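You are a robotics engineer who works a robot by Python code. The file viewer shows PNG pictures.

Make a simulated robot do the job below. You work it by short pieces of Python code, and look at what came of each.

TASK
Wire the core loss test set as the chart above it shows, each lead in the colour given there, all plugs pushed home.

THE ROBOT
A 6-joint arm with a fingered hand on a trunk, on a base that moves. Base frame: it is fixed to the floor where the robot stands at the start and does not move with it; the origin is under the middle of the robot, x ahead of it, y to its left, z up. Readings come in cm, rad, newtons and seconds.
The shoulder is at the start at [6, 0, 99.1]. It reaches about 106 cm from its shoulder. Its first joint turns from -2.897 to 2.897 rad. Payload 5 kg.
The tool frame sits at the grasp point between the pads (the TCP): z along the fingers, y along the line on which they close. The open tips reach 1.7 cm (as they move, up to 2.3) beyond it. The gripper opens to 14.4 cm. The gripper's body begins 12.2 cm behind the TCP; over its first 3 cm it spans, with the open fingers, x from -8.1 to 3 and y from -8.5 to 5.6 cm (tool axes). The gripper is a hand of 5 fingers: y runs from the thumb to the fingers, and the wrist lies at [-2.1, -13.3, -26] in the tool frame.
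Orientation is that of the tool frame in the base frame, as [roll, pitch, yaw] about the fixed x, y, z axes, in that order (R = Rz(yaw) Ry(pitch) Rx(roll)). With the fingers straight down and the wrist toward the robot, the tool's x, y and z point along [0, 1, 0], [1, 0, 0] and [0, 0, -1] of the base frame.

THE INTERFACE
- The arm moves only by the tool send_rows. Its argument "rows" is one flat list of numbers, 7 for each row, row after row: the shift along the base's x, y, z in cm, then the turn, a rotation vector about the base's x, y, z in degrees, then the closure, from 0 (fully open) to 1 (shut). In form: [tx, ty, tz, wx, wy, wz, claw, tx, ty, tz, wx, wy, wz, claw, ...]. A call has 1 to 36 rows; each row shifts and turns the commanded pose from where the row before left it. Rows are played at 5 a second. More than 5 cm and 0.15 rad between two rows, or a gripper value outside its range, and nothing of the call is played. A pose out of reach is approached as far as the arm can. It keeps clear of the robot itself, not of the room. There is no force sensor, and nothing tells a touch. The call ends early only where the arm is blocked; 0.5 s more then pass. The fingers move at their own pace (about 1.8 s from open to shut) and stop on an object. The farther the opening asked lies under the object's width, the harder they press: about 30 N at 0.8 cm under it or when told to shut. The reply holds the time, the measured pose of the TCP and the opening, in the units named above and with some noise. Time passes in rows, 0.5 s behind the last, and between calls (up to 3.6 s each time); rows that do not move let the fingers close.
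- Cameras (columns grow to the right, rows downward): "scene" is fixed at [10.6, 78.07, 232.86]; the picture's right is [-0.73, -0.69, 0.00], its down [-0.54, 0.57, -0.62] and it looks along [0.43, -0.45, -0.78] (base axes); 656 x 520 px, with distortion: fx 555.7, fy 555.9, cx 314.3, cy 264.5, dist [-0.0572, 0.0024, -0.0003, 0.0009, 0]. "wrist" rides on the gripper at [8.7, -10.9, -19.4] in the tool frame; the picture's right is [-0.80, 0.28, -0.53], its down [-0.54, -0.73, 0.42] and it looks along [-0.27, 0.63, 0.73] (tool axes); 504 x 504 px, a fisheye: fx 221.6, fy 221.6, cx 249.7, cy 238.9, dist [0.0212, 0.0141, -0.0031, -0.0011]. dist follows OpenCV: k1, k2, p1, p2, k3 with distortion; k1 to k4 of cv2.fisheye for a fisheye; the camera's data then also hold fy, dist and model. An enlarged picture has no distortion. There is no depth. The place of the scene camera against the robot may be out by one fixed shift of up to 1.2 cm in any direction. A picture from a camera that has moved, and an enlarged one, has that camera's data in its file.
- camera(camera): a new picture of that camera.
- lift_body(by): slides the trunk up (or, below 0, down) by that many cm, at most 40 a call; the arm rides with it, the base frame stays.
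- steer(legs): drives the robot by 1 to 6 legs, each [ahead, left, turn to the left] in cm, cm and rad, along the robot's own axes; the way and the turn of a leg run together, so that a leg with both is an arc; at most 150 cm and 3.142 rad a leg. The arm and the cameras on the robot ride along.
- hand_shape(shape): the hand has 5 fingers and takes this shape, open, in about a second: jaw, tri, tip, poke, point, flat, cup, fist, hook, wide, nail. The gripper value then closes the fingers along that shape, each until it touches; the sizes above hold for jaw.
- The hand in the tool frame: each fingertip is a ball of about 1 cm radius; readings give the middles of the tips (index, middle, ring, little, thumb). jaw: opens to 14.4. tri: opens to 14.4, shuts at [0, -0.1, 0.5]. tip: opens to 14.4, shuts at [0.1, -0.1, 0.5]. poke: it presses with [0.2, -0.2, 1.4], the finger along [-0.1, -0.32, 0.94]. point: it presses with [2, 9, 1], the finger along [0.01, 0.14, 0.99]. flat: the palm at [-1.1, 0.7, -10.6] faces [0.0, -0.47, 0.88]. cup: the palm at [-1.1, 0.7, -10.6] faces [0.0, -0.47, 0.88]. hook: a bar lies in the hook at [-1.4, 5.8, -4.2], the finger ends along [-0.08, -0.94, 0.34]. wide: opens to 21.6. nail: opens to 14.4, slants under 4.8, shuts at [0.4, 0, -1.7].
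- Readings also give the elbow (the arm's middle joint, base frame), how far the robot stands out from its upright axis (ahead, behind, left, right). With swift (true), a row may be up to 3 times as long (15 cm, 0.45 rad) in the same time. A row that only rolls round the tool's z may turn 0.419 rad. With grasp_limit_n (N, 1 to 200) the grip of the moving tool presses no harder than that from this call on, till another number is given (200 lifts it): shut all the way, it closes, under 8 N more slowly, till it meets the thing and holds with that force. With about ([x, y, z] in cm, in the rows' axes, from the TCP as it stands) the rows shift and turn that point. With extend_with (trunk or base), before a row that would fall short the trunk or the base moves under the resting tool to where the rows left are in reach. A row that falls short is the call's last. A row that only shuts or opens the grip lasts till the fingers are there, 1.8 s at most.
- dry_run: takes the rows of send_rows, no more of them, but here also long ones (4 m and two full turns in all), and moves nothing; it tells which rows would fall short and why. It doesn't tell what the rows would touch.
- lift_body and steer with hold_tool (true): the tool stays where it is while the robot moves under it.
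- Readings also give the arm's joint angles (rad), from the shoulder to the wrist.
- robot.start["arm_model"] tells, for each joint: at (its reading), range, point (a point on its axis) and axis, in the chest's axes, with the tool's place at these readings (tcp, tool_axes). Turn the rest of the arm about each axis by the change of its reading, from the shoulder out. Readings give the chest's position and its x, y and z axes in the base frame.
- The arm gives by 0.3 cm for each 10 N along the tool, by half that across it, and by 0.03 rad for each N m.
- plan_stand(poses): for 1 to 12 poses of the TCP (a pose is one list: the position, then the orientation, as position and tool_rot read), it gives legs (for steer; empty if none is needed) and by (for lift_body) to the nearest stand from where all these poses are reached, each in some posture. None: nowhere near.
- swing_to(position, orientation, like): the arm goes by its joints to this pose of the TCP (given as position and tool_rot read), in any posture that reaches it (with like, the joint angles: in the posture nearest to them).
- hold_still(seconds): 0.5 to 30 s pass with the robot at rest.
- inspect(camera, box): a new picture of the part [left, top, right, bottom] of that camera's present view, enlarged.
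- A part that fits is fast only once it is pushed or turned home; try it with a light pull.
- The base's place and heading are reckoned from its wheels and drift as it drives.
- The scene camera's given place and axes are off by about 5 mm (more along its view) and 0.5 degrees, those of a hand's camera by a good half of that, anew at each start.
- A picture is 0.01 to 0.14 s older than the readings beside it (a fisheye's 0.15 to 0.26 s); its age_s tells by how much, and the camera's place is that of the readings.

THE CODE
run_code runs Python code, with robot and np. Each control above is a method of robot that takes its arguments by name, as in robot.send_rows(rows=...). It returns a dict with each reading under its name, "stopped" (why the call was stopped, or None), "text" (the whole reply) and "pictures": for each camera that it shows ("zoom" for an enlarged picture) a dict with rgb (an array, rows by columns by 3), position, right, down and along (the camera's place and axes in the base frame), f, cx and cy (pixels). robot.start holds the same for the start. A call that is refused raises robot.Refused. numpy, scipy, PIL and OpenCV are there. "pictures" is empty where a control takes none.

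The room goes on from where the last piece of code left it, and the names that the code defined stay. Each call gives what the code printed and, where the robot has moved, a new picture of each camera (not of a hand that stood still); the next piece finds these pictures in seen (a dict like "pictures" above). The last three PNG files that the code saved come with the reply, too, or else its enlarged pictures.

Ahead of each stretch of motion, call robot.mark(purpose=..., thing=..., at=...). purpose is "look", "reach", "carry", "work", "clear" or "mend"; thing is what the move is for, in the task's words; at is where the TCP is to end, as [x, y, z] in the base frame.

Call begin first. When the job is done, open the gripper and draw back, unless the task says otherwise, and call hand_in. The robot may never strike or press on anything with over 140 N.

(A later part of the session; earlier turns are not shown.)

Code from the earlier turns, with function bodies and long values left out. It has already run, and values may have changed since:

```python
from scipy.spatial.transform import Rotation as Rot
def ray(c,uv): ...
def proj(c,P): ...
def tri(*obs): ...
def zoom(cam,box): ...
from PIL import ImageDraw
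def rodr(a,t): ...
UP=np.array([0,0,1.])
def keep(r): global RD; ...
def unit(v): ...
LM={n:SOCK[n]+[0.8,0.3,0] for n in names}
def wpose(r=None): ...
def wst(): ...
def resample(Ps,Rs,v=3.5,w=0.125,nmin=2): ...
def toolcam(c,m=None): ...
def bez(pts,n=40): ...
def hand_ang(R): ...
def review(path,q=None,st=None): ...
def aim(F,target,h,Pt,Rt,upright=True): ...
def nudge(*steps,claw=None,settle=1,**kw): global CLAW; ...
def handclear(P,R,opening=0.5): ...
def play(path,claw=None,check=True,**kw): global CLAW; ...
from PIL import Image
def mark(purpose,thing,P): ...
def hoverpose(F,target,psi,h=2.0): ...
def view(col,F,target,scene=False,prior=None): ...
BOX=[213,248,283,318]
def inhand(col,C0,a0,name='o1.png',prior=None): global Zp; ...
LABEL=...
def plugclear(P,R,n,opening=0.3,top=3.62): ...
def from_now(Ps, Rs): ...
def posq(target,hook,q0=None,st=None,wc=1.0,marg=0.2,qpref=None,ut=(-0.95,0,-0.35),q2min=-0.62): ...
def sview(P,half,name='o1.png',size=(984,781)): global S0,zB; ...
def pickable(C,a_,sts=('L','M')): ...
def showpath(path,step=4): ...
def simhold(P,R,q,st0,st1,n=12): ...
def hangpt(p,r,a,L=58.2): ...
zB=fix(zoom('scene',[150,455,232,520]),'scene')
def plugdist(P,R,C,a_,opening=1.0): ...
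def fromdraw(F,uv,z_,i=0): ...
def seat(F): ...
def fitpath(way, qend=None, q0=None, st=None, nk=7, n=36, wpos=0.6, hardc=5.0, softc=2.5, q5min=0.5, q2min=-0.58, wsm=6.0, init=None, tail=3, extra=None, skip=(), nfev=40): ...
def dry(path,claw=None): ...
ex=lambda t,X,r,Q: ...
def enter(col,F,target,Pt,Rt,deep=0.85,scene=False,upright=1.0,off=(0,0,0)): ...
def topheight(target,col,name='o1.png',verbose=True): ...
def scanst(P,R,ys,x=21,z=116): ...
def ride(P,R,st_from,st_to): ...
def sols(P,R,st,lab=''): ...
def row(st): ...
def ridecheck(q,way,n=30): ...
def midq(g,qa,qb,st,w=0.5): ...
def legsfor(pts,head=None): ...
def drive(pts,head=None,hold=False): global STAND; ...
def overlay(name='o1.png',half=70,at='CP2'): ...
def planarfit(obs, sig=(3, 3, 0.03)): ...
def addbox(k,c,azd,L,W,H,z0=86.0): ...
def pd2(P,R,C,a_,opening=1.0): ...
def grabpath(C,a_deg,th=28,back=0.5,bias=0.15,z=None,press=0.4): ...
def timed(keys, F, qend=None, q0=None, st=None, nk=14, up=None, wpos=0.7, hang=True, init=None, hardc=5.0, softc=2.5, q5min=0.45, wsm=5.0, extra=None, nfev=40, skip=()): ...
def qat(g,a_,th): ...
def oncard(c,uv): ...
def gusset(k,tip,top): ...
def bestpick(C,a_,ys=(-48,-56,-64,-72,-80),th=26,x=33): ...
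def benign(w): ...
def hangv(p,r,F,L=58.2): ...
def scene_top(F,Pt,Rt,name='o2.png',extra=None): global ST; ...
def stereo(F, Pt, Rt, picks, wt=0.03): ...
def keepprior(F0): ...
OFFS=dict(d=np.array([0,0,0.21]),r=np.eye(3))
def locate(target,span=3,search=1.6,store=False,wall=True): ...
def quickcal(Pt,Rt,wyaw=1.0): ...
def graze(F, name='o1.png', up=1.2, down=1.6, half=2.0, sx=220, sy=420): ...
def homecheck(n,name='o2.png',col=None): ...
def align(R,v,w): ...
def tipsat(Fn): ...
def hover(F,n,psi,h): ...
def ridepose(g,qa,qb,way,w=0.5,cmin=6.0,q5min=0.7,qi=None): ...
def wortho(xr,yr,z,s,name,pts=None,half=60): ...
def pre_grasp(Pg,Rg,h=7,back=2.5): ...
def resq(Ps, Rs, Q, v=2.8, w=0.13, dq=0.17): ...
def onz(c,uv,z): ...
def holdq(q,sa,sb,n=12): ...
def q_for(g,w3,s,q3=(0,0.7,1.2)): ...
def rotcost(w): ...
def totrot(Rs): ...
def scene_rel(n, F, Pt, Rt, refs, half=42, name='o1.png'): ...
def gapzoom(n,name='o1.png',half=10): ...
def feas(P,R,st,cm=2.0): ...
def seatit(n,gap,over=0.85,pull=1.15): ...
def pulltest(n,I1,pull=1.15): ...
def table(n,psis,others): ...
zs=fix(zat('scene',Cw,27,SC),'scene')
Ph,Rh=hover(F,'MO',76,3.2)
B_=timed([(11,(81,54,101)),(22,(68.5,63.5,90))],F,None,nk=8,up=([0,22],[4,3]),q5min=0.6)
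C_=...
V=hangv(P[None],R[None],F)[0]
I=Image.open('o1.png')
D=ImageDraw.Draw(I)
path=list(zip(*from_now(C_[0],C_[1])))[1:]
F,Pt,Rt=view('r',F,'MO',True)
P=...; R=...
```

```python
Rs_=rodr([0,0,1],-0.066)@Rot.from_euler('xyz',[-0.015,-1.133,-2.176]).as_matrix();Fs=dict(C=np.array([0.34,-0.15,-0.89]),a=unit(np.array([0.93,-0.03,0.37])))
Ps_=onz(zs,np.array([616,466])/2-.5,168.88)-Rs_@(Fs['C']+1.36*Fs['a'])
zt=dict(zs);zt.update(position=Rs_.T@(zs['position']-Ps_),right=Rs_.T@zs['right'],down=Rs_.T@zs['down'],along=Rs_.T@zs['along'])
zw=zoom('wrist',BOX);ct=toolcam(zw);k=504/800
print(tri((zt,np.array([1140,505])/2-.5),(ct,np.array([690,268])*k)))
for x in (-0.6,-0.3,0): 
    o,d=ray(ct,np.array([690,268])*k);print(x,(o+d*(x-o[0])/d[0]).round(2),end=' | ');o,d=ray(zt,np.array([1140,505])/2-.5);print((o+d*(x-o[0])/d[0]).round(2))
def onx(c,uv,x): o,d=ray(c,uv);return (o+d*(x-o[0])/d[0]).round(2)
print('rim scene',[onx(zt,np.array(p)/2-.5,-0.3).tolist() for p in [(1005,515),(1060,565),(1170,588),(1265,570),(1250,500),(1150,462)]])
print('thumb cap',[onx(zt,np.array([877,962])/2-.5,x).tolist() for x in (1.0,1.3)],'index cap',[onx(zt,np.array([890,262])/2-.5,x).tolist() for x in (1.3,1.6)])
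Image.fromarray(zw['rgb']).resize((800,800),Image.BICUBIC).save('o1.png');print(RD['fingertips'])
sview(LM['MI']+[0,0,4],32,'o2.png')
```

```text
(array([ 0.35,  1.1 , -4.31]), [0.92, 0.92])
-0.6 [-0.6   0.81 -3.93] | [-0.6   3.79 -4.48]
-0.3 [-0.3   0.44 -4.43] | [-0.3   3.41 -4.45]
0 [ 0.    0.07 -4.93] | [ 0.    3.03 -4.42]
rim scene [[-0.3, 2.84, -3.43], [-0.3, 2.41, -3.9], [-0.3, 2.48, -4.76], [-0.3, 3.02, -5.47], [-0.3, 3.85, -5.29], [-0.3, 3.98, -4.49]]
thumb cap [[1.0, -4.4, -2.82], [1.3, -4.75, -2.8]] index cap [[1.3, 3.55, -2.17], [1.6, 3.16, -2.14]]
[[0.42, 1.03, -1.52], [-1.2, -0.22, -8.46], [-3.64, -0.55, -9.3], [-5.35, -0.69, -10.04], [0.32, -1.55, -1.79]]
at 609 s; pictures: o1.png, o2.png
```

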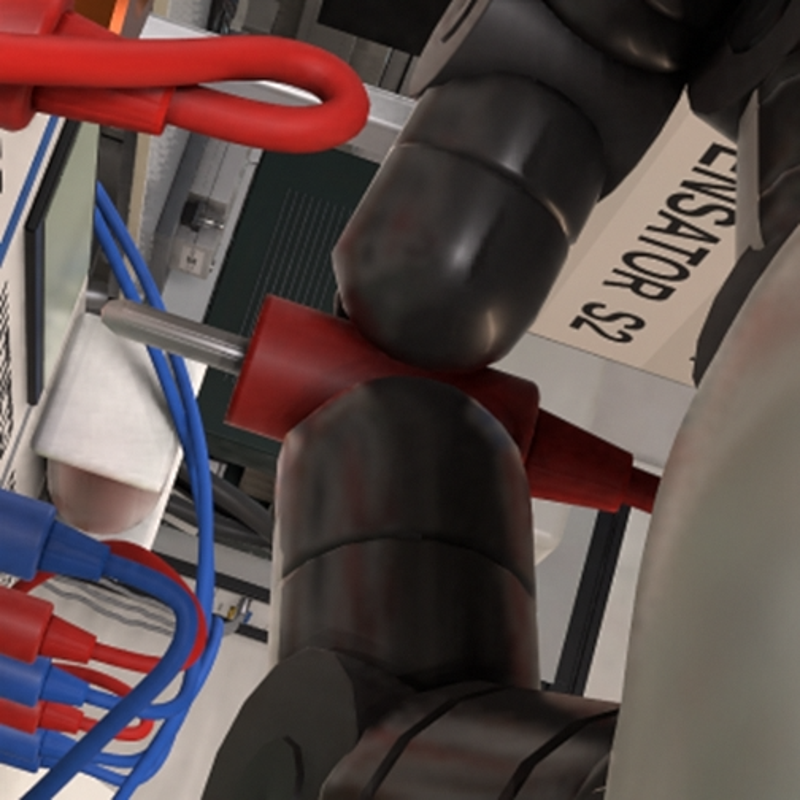

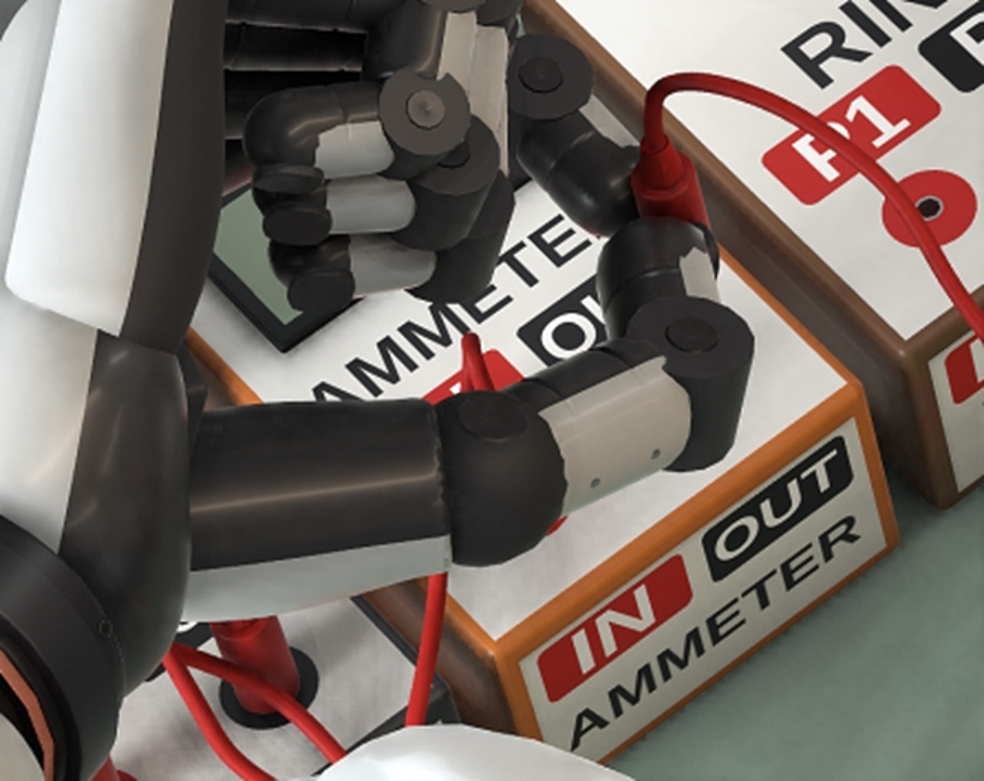

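```python
Pt,Rt=wpose();Pt=Pt+OFFS['d'];Rt=OFFS['r']@Rt
Pn,Rn=aim(F,'MO',0.45,Pt,Rt);P,R=wpose();Ps=bez([P,Pn+[0,0,1.6],Pn],10);path=resample(Ps,[Rot.from_rotvec(t*Rot.from_matrix(Rn@R.T).as_rotvec()).as_matrix()@R for t in np.linspace(0,1,10)],v=0.9,w=0.03)
play(path+[path[-1]]*2,1.0)
F=inhand('r',F['C'],F['a'],None) or F;Pt,Rt=wpose();Pt=Pt+OFFS['d'];aim(F,'MO',0,Pt,Rt)
scene_rel('MO',F,Pt,Rt,['RP2','RP1'],half=50);graze(F,'o2.png',up=0.5,down=1.0,sy=500)
```

```text
tip-socket [-0.67 -0.28  3.46] tilt 0.5
t 610.6 stop None pos [97.55, 38.4, 95.04] rot [3.033, 1.19, 1.278] w 0.17 tips [0.42, 1.03, -1.52] [0.32, -1.55, -1.79] q [-0.24  1.04  1.26  2.08 -1.48 -1.76] st [ 19.9   44.16 116.13   0.06]
  err [-0.1  -0.02 -0.14] [8. 2. 2.] rows 7
C [ 0.35 -0.11 -0.81] a [ 0.93 -0.05  0.35] theta 20.8 tip [ 2.92 -0.25  0.16] rms 0.20 {'side': 10, 'rel': 12, 'pin': 8, 'tip': 1, 'front': 11, 'frontp': 11, 'rear': 1, 'rearin': 10} [ 5.5   3.13  1.04 -0.27]
tip-socket [-0.12  0.03  0.32] tilt 1.2
RP2 [-0.32  0.07] 72 0.03
RP1 [-0.35  0.08] 58 0.04
px/cm 151 right [-0.72 -0.69  0.  ]
picture right = world [-0.98 -0.22  0.  ]
at 611 s; pictures: scene, wrist, o1.png, o2.png
```

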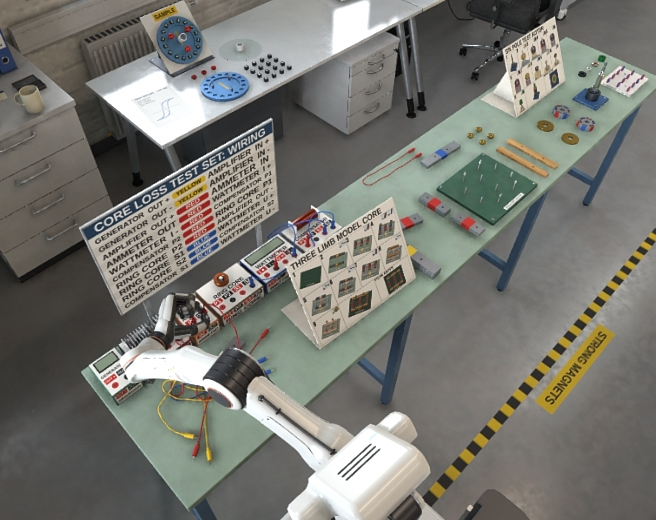

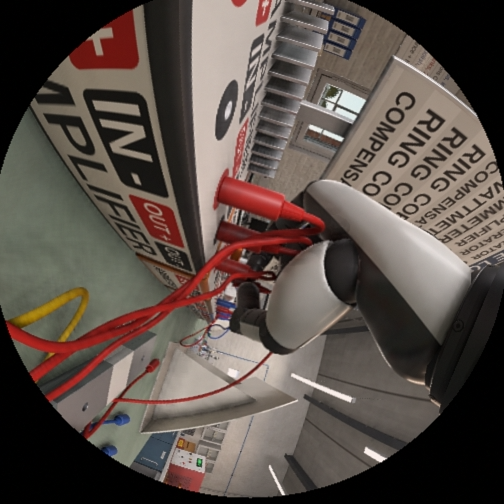

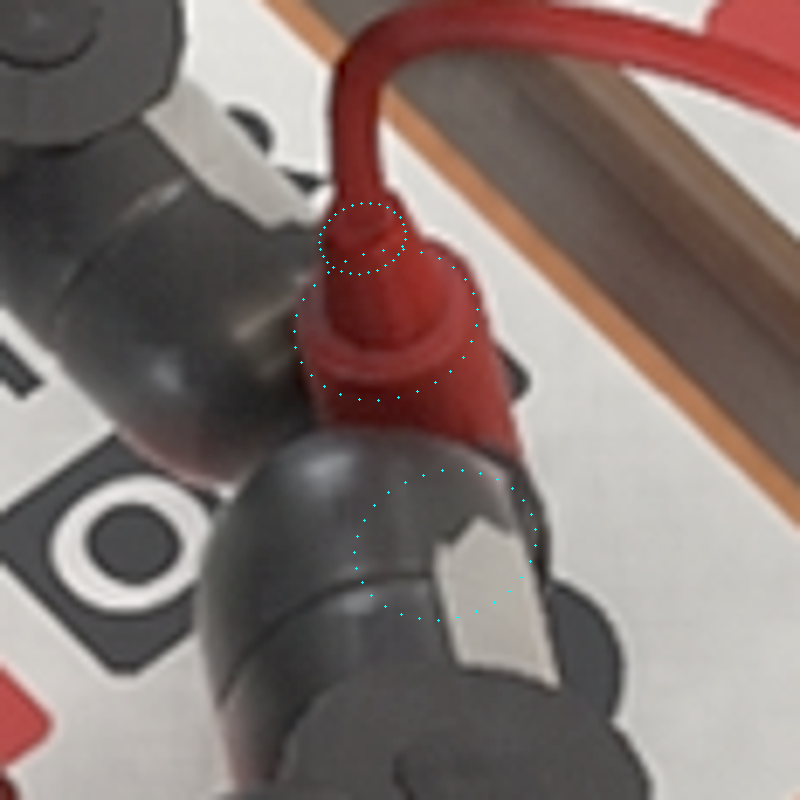

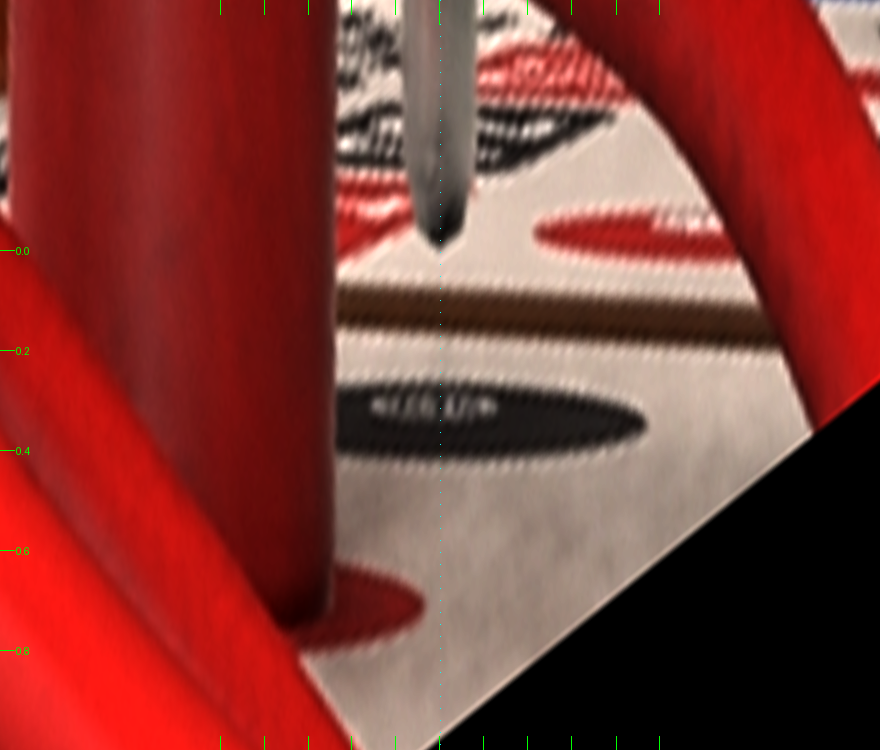

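```python
P,R=wpose();mark('work','red plug into '+LABEL['MO'],P-[0,0,1.8])
nudge([0.01,0.06,-0.15],[0,0,-0.2],[0,0,-0.25],[0,0,-0.25],[0,0,-0.25],claw=1.0)
graze(F,'o1.png',up=2.2,down=0.3,sy=300);sview(LM['MI']+[0,0,4],32,'o2.png')
```

```text
t 612.1 stop None pos [97.61, 38.6, 94.3] rot [3.042, 1.182, 1.283] w 0.03 tips [0.42, 1.03, -1.52] [0.2, -1.49, -1.74] q [-0.24  1.05  1.25  2.08 -1.47 -1.75] st [ 19.87  44.16 116.13   0.06]
picture right = world [-0.98 -0.21  0.  ]
at 612 s; pictures: scene, wrist, o1.png, o2.png
```

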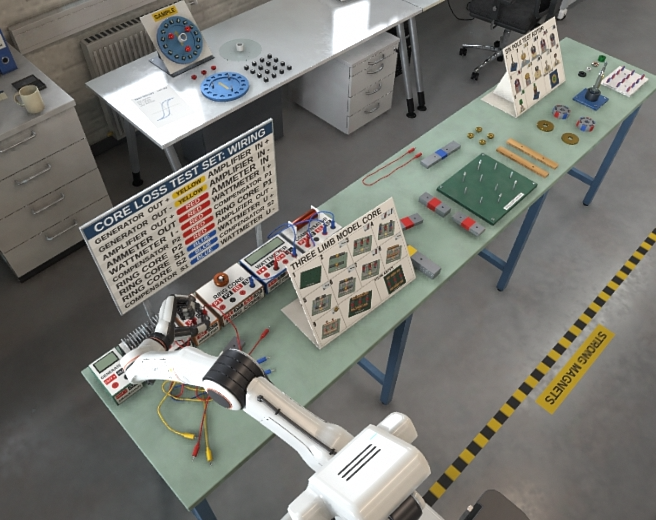

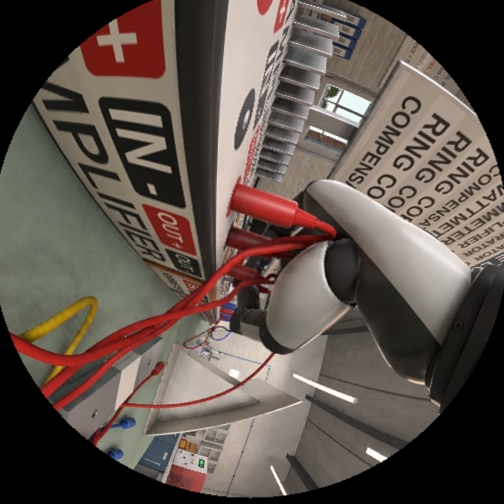

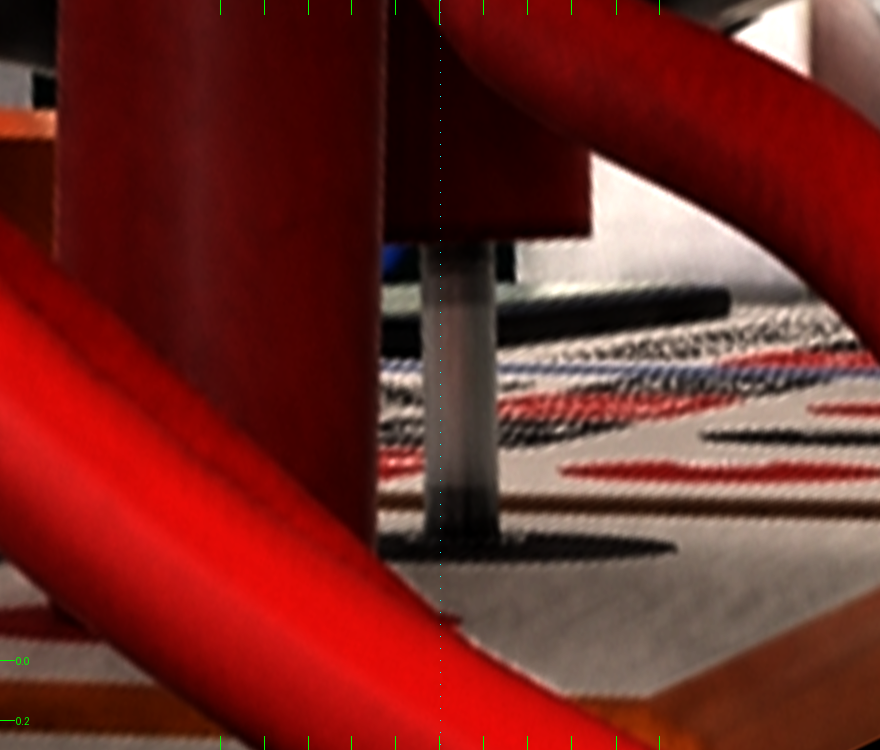

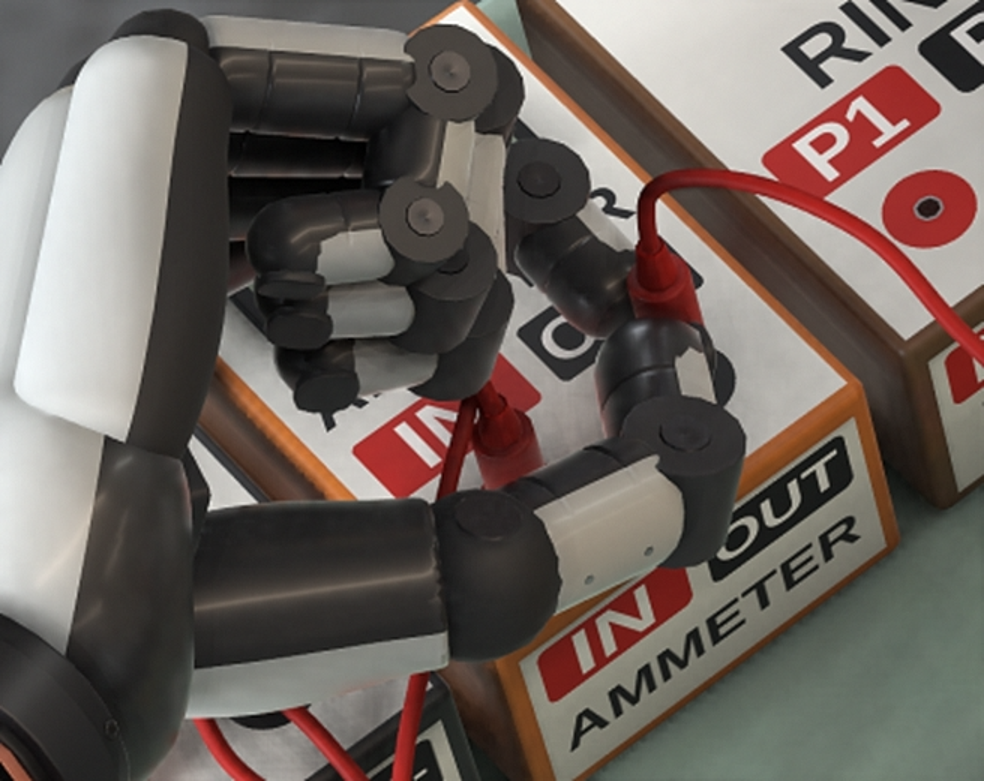

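```python
def presstip(d,deg,n=5,limit=28,side=0.0):
    P,R=wpose();w=R[:,1]*np.radians(deg);W=R@np.array([-2.1,-13.3,-26]);w=w*np.sign(np.cross(w,W)[2])*np.sign(deg)
    piv=R@F['C'];v=-UP*d-np.cross(w,piv)+side*R[:,1]
    nudge(*[np.r_[v/n,np.degrees(w)/n]]*n,claw=1.0,settle=2,grasp_limit_n=limit)
presstip(1.0+0.45,4.0)
graze(F,'o1.png',up=2.6,down=0.3,sy=300);homecheck('MO');sview(LM['MI']+[0,0,4],32,'o3.png')
```

```text
t 613.6 stop None pos [97.86, 38.52, 93.5] rot [3.038, 1.121, 1.284] w 0.03 tips [0.52, 0.89, -1.52] [0.01, -1.43, -1.68] q [-0.23  1.04  1.27  2.08 -1.41 -1.74] st [ 19.72  44.17 116.07   0.06]
picture right = world [-0.98 -0.22 -0.03]
at 614 s; pictures: scene, wrist, o1.png, o2.png, o3.png
```

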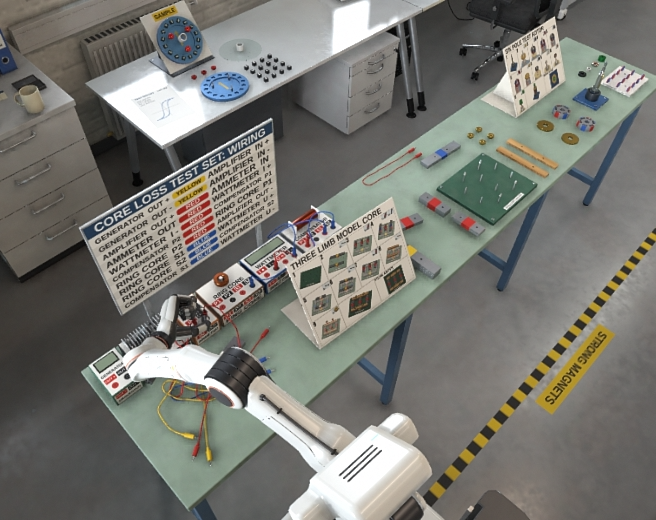

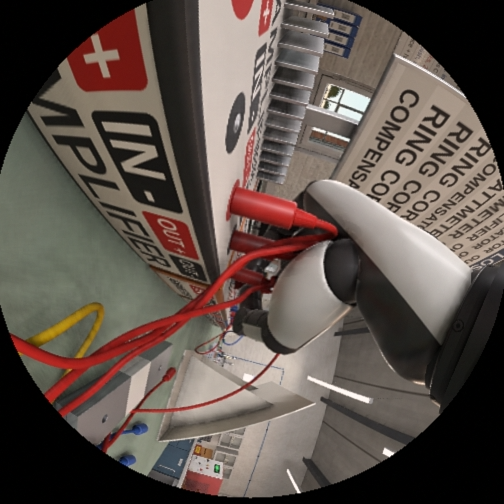

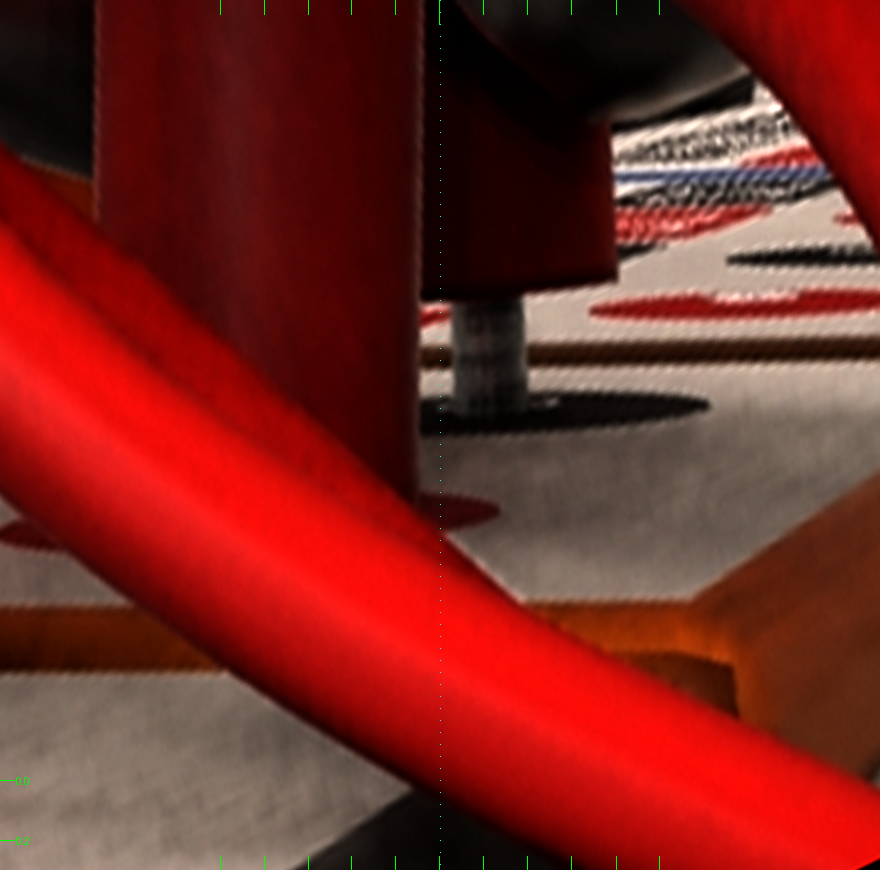

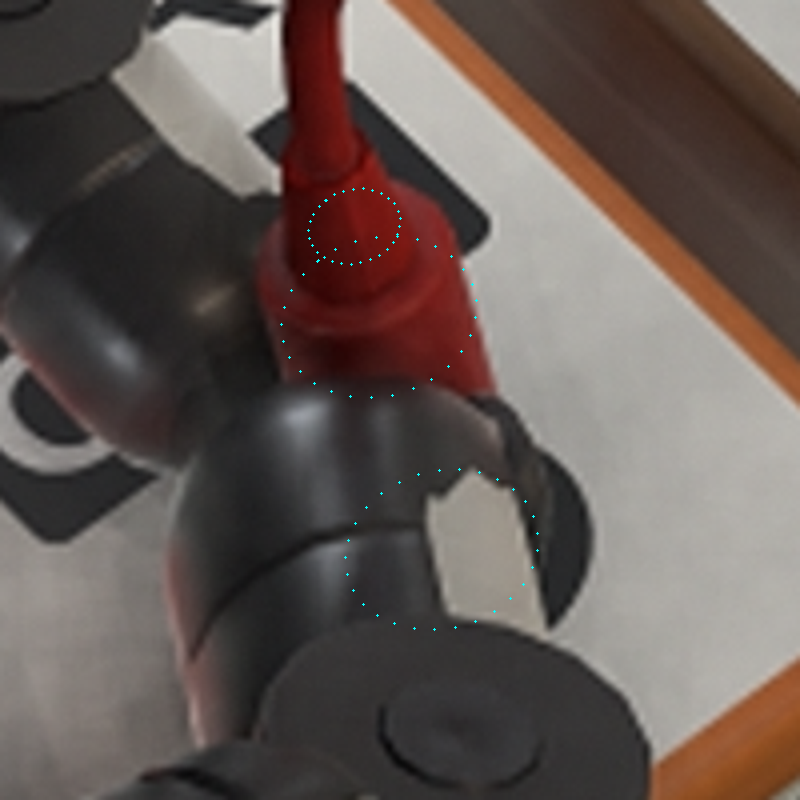

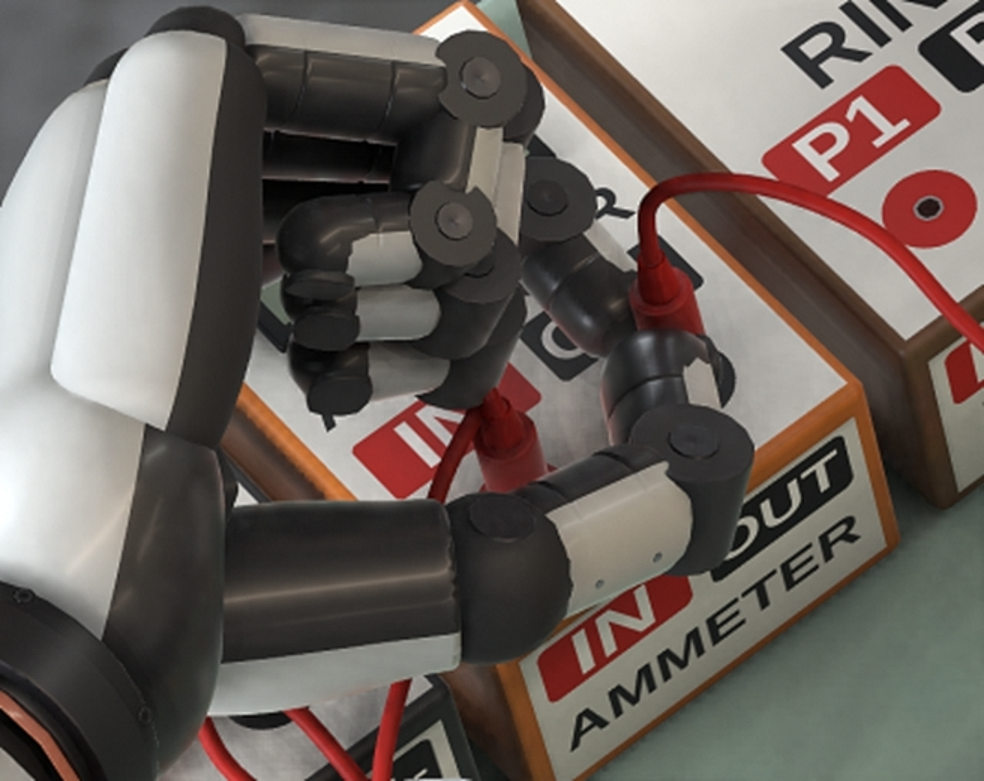

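```python
def adjust(shift,yaw=0,pitch=0,n=4):
    P,R=wpose();w=R[:,1]*np.radians(1);W=R@np.array([-2.1,-13.3,-26]);w=w*np.sign(np.cross(w,W)[2])*pitch+UP*np.radians(yaw)
    v=np.array(shift,float)-np.cross(w,R@F['C']);nudge(*[np.r_[v/n,np.degrees(w)/n]]*n,claw=1.0,settle=2)
adjust([-0.3,0.08,0],yaw=-5,pitch=1.5)
graze(F,'o1.png',up=2.6,down=0.3,sy=300);homecheck('MO');sview(LM['MI']+[0,0,4],32,'o3.png')
```

```text
t 614.9 stop None pos [97.62, 38.43, 93.3] rot [3.03, 1.094, 1.2] w 0.03 tips [0.52, 0.89, -1.52] [0.01, -1.43, -1.68] q [-0.23  1.07  1.2   2.17 -1.47 -1.73] st [ 19.94  44.18 116.03   0.06]
picture right = world [-0.99 -0.14 -0.05]
at 615 s; pictures: scene, wrist, o1.png, o2.png, o3.png
```

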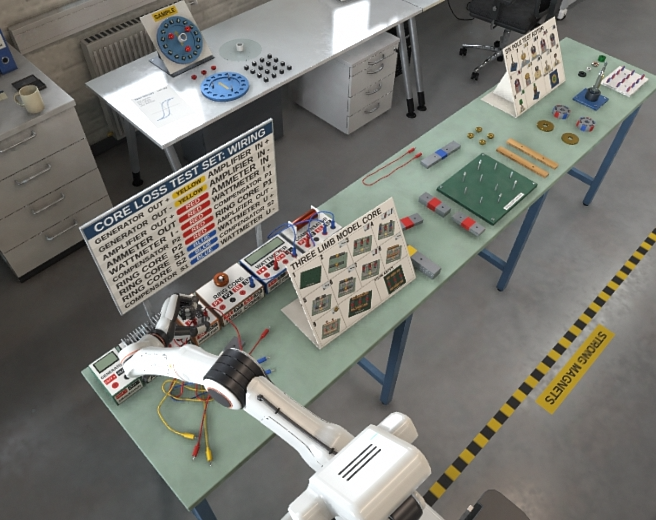

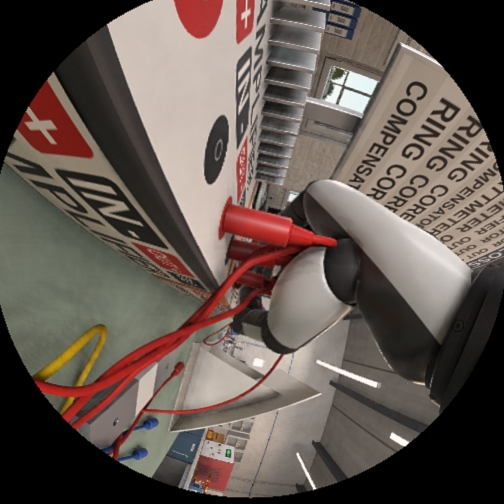

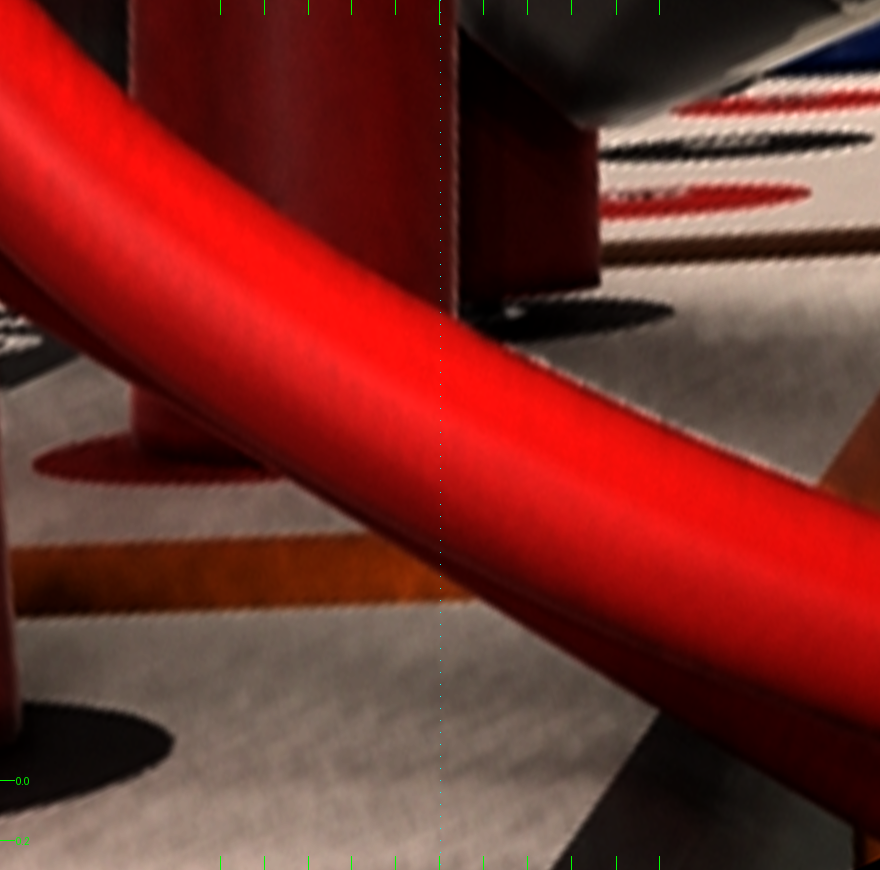

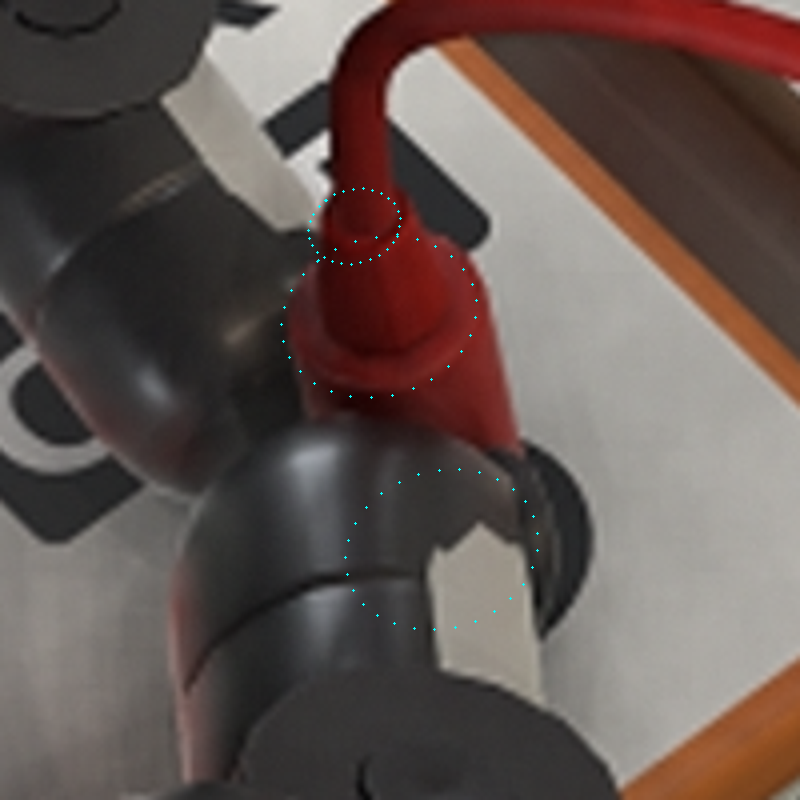

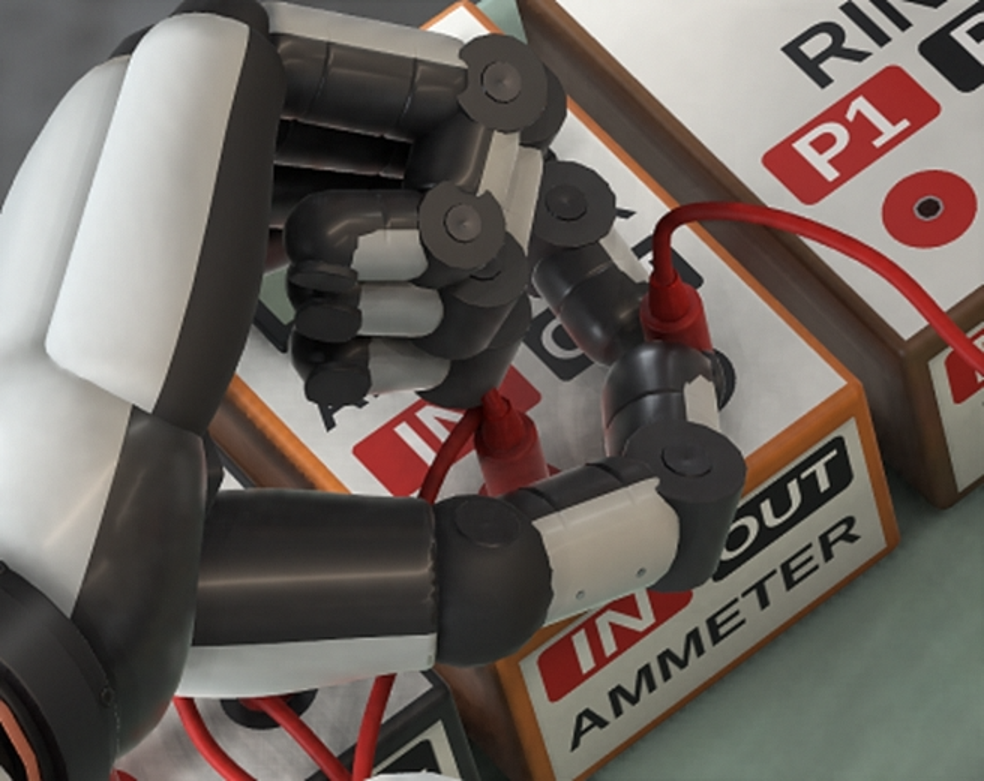

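```python
adjust([-0.05,0.05,-0.35],yaw=-1,pitch=1.0,n=3)
graze(F,'o1.png',up=2.6,down=0.3,sy=300);I1=homecheck('MO');gapzoom('MO','o3.png')
```

```text
t 616.0 stop None pos [97.45, 38.55, 92.97] rot [3.027, 1.076, 1.182] w 0.03 tips [0.52, 0.89, -1.52] [0.01, -1.43, -1.68] q [-0.23  1.07  1.18  2.19 -1.47 -1.73] st [ 19.91  44.19 116.04   0.06]
picture right = world [-0.99 -0.12 -0.06]
camera over panel 1.78
at 616 s; pictures: scene, wrist, o1.png, o2.png, o3.png
```

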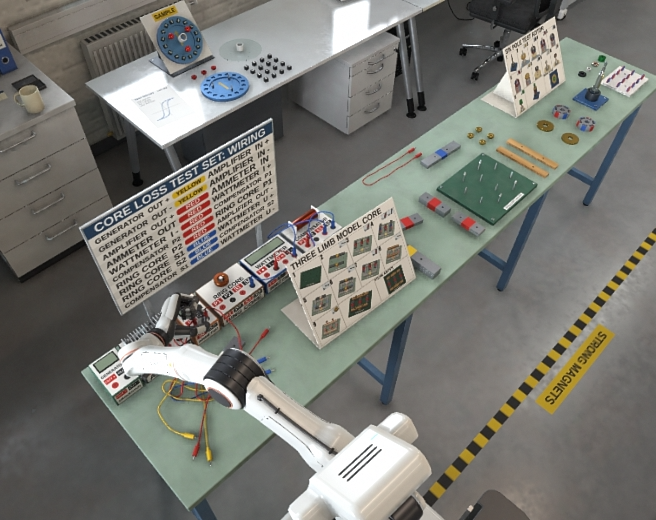

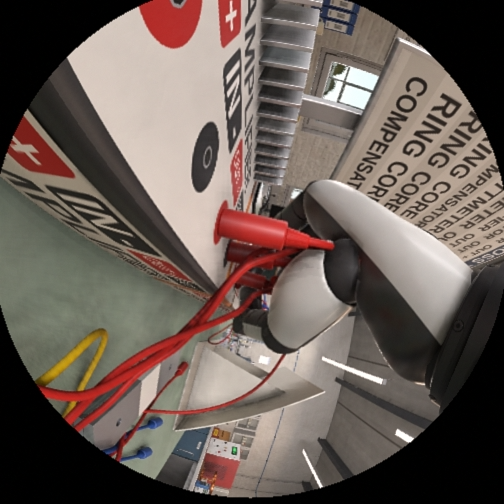

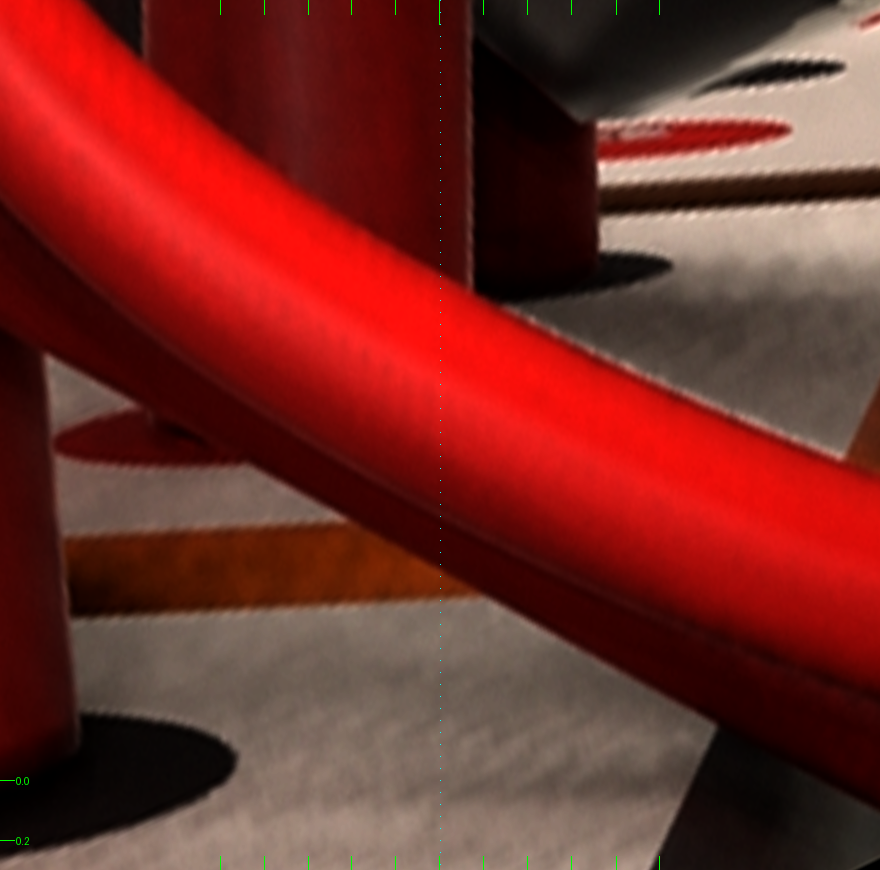

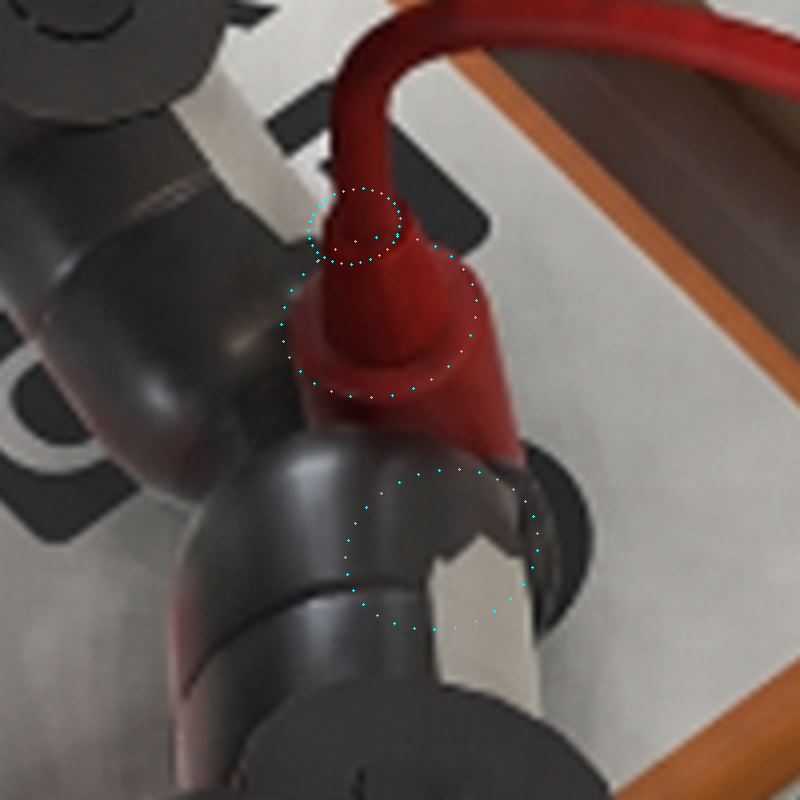

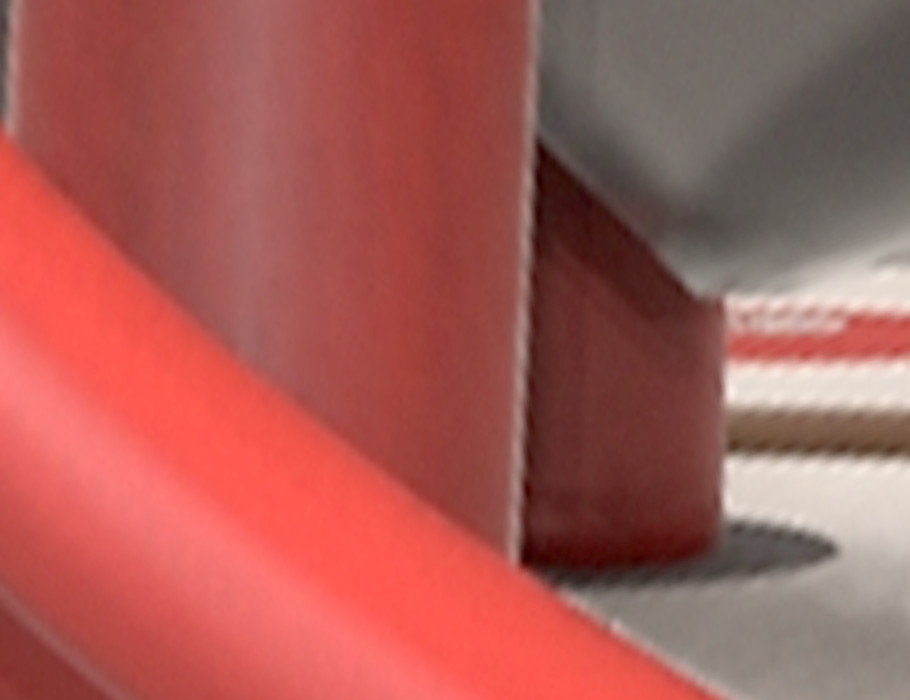

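```python
pulltest('MO',I1,1.25);sview([80,45,88],110,'o1.png')
```

```text
t 616.7 stop None pos [97.34, 38.58, 93.09] rot [3.044, 1.08, 1.192] w 0.03 tips [0.52, 0.89, -1.52] [0.08, -1.43, -1.66] q [-0.23  1.07  1.19  2.2  -1.48 -1.74] st [ 20.15  44.19 116.04   0.06]
camera over panel 1.93
at 617 s; pictures: scene, wrist, o3.png, o2.png, o1.png
```

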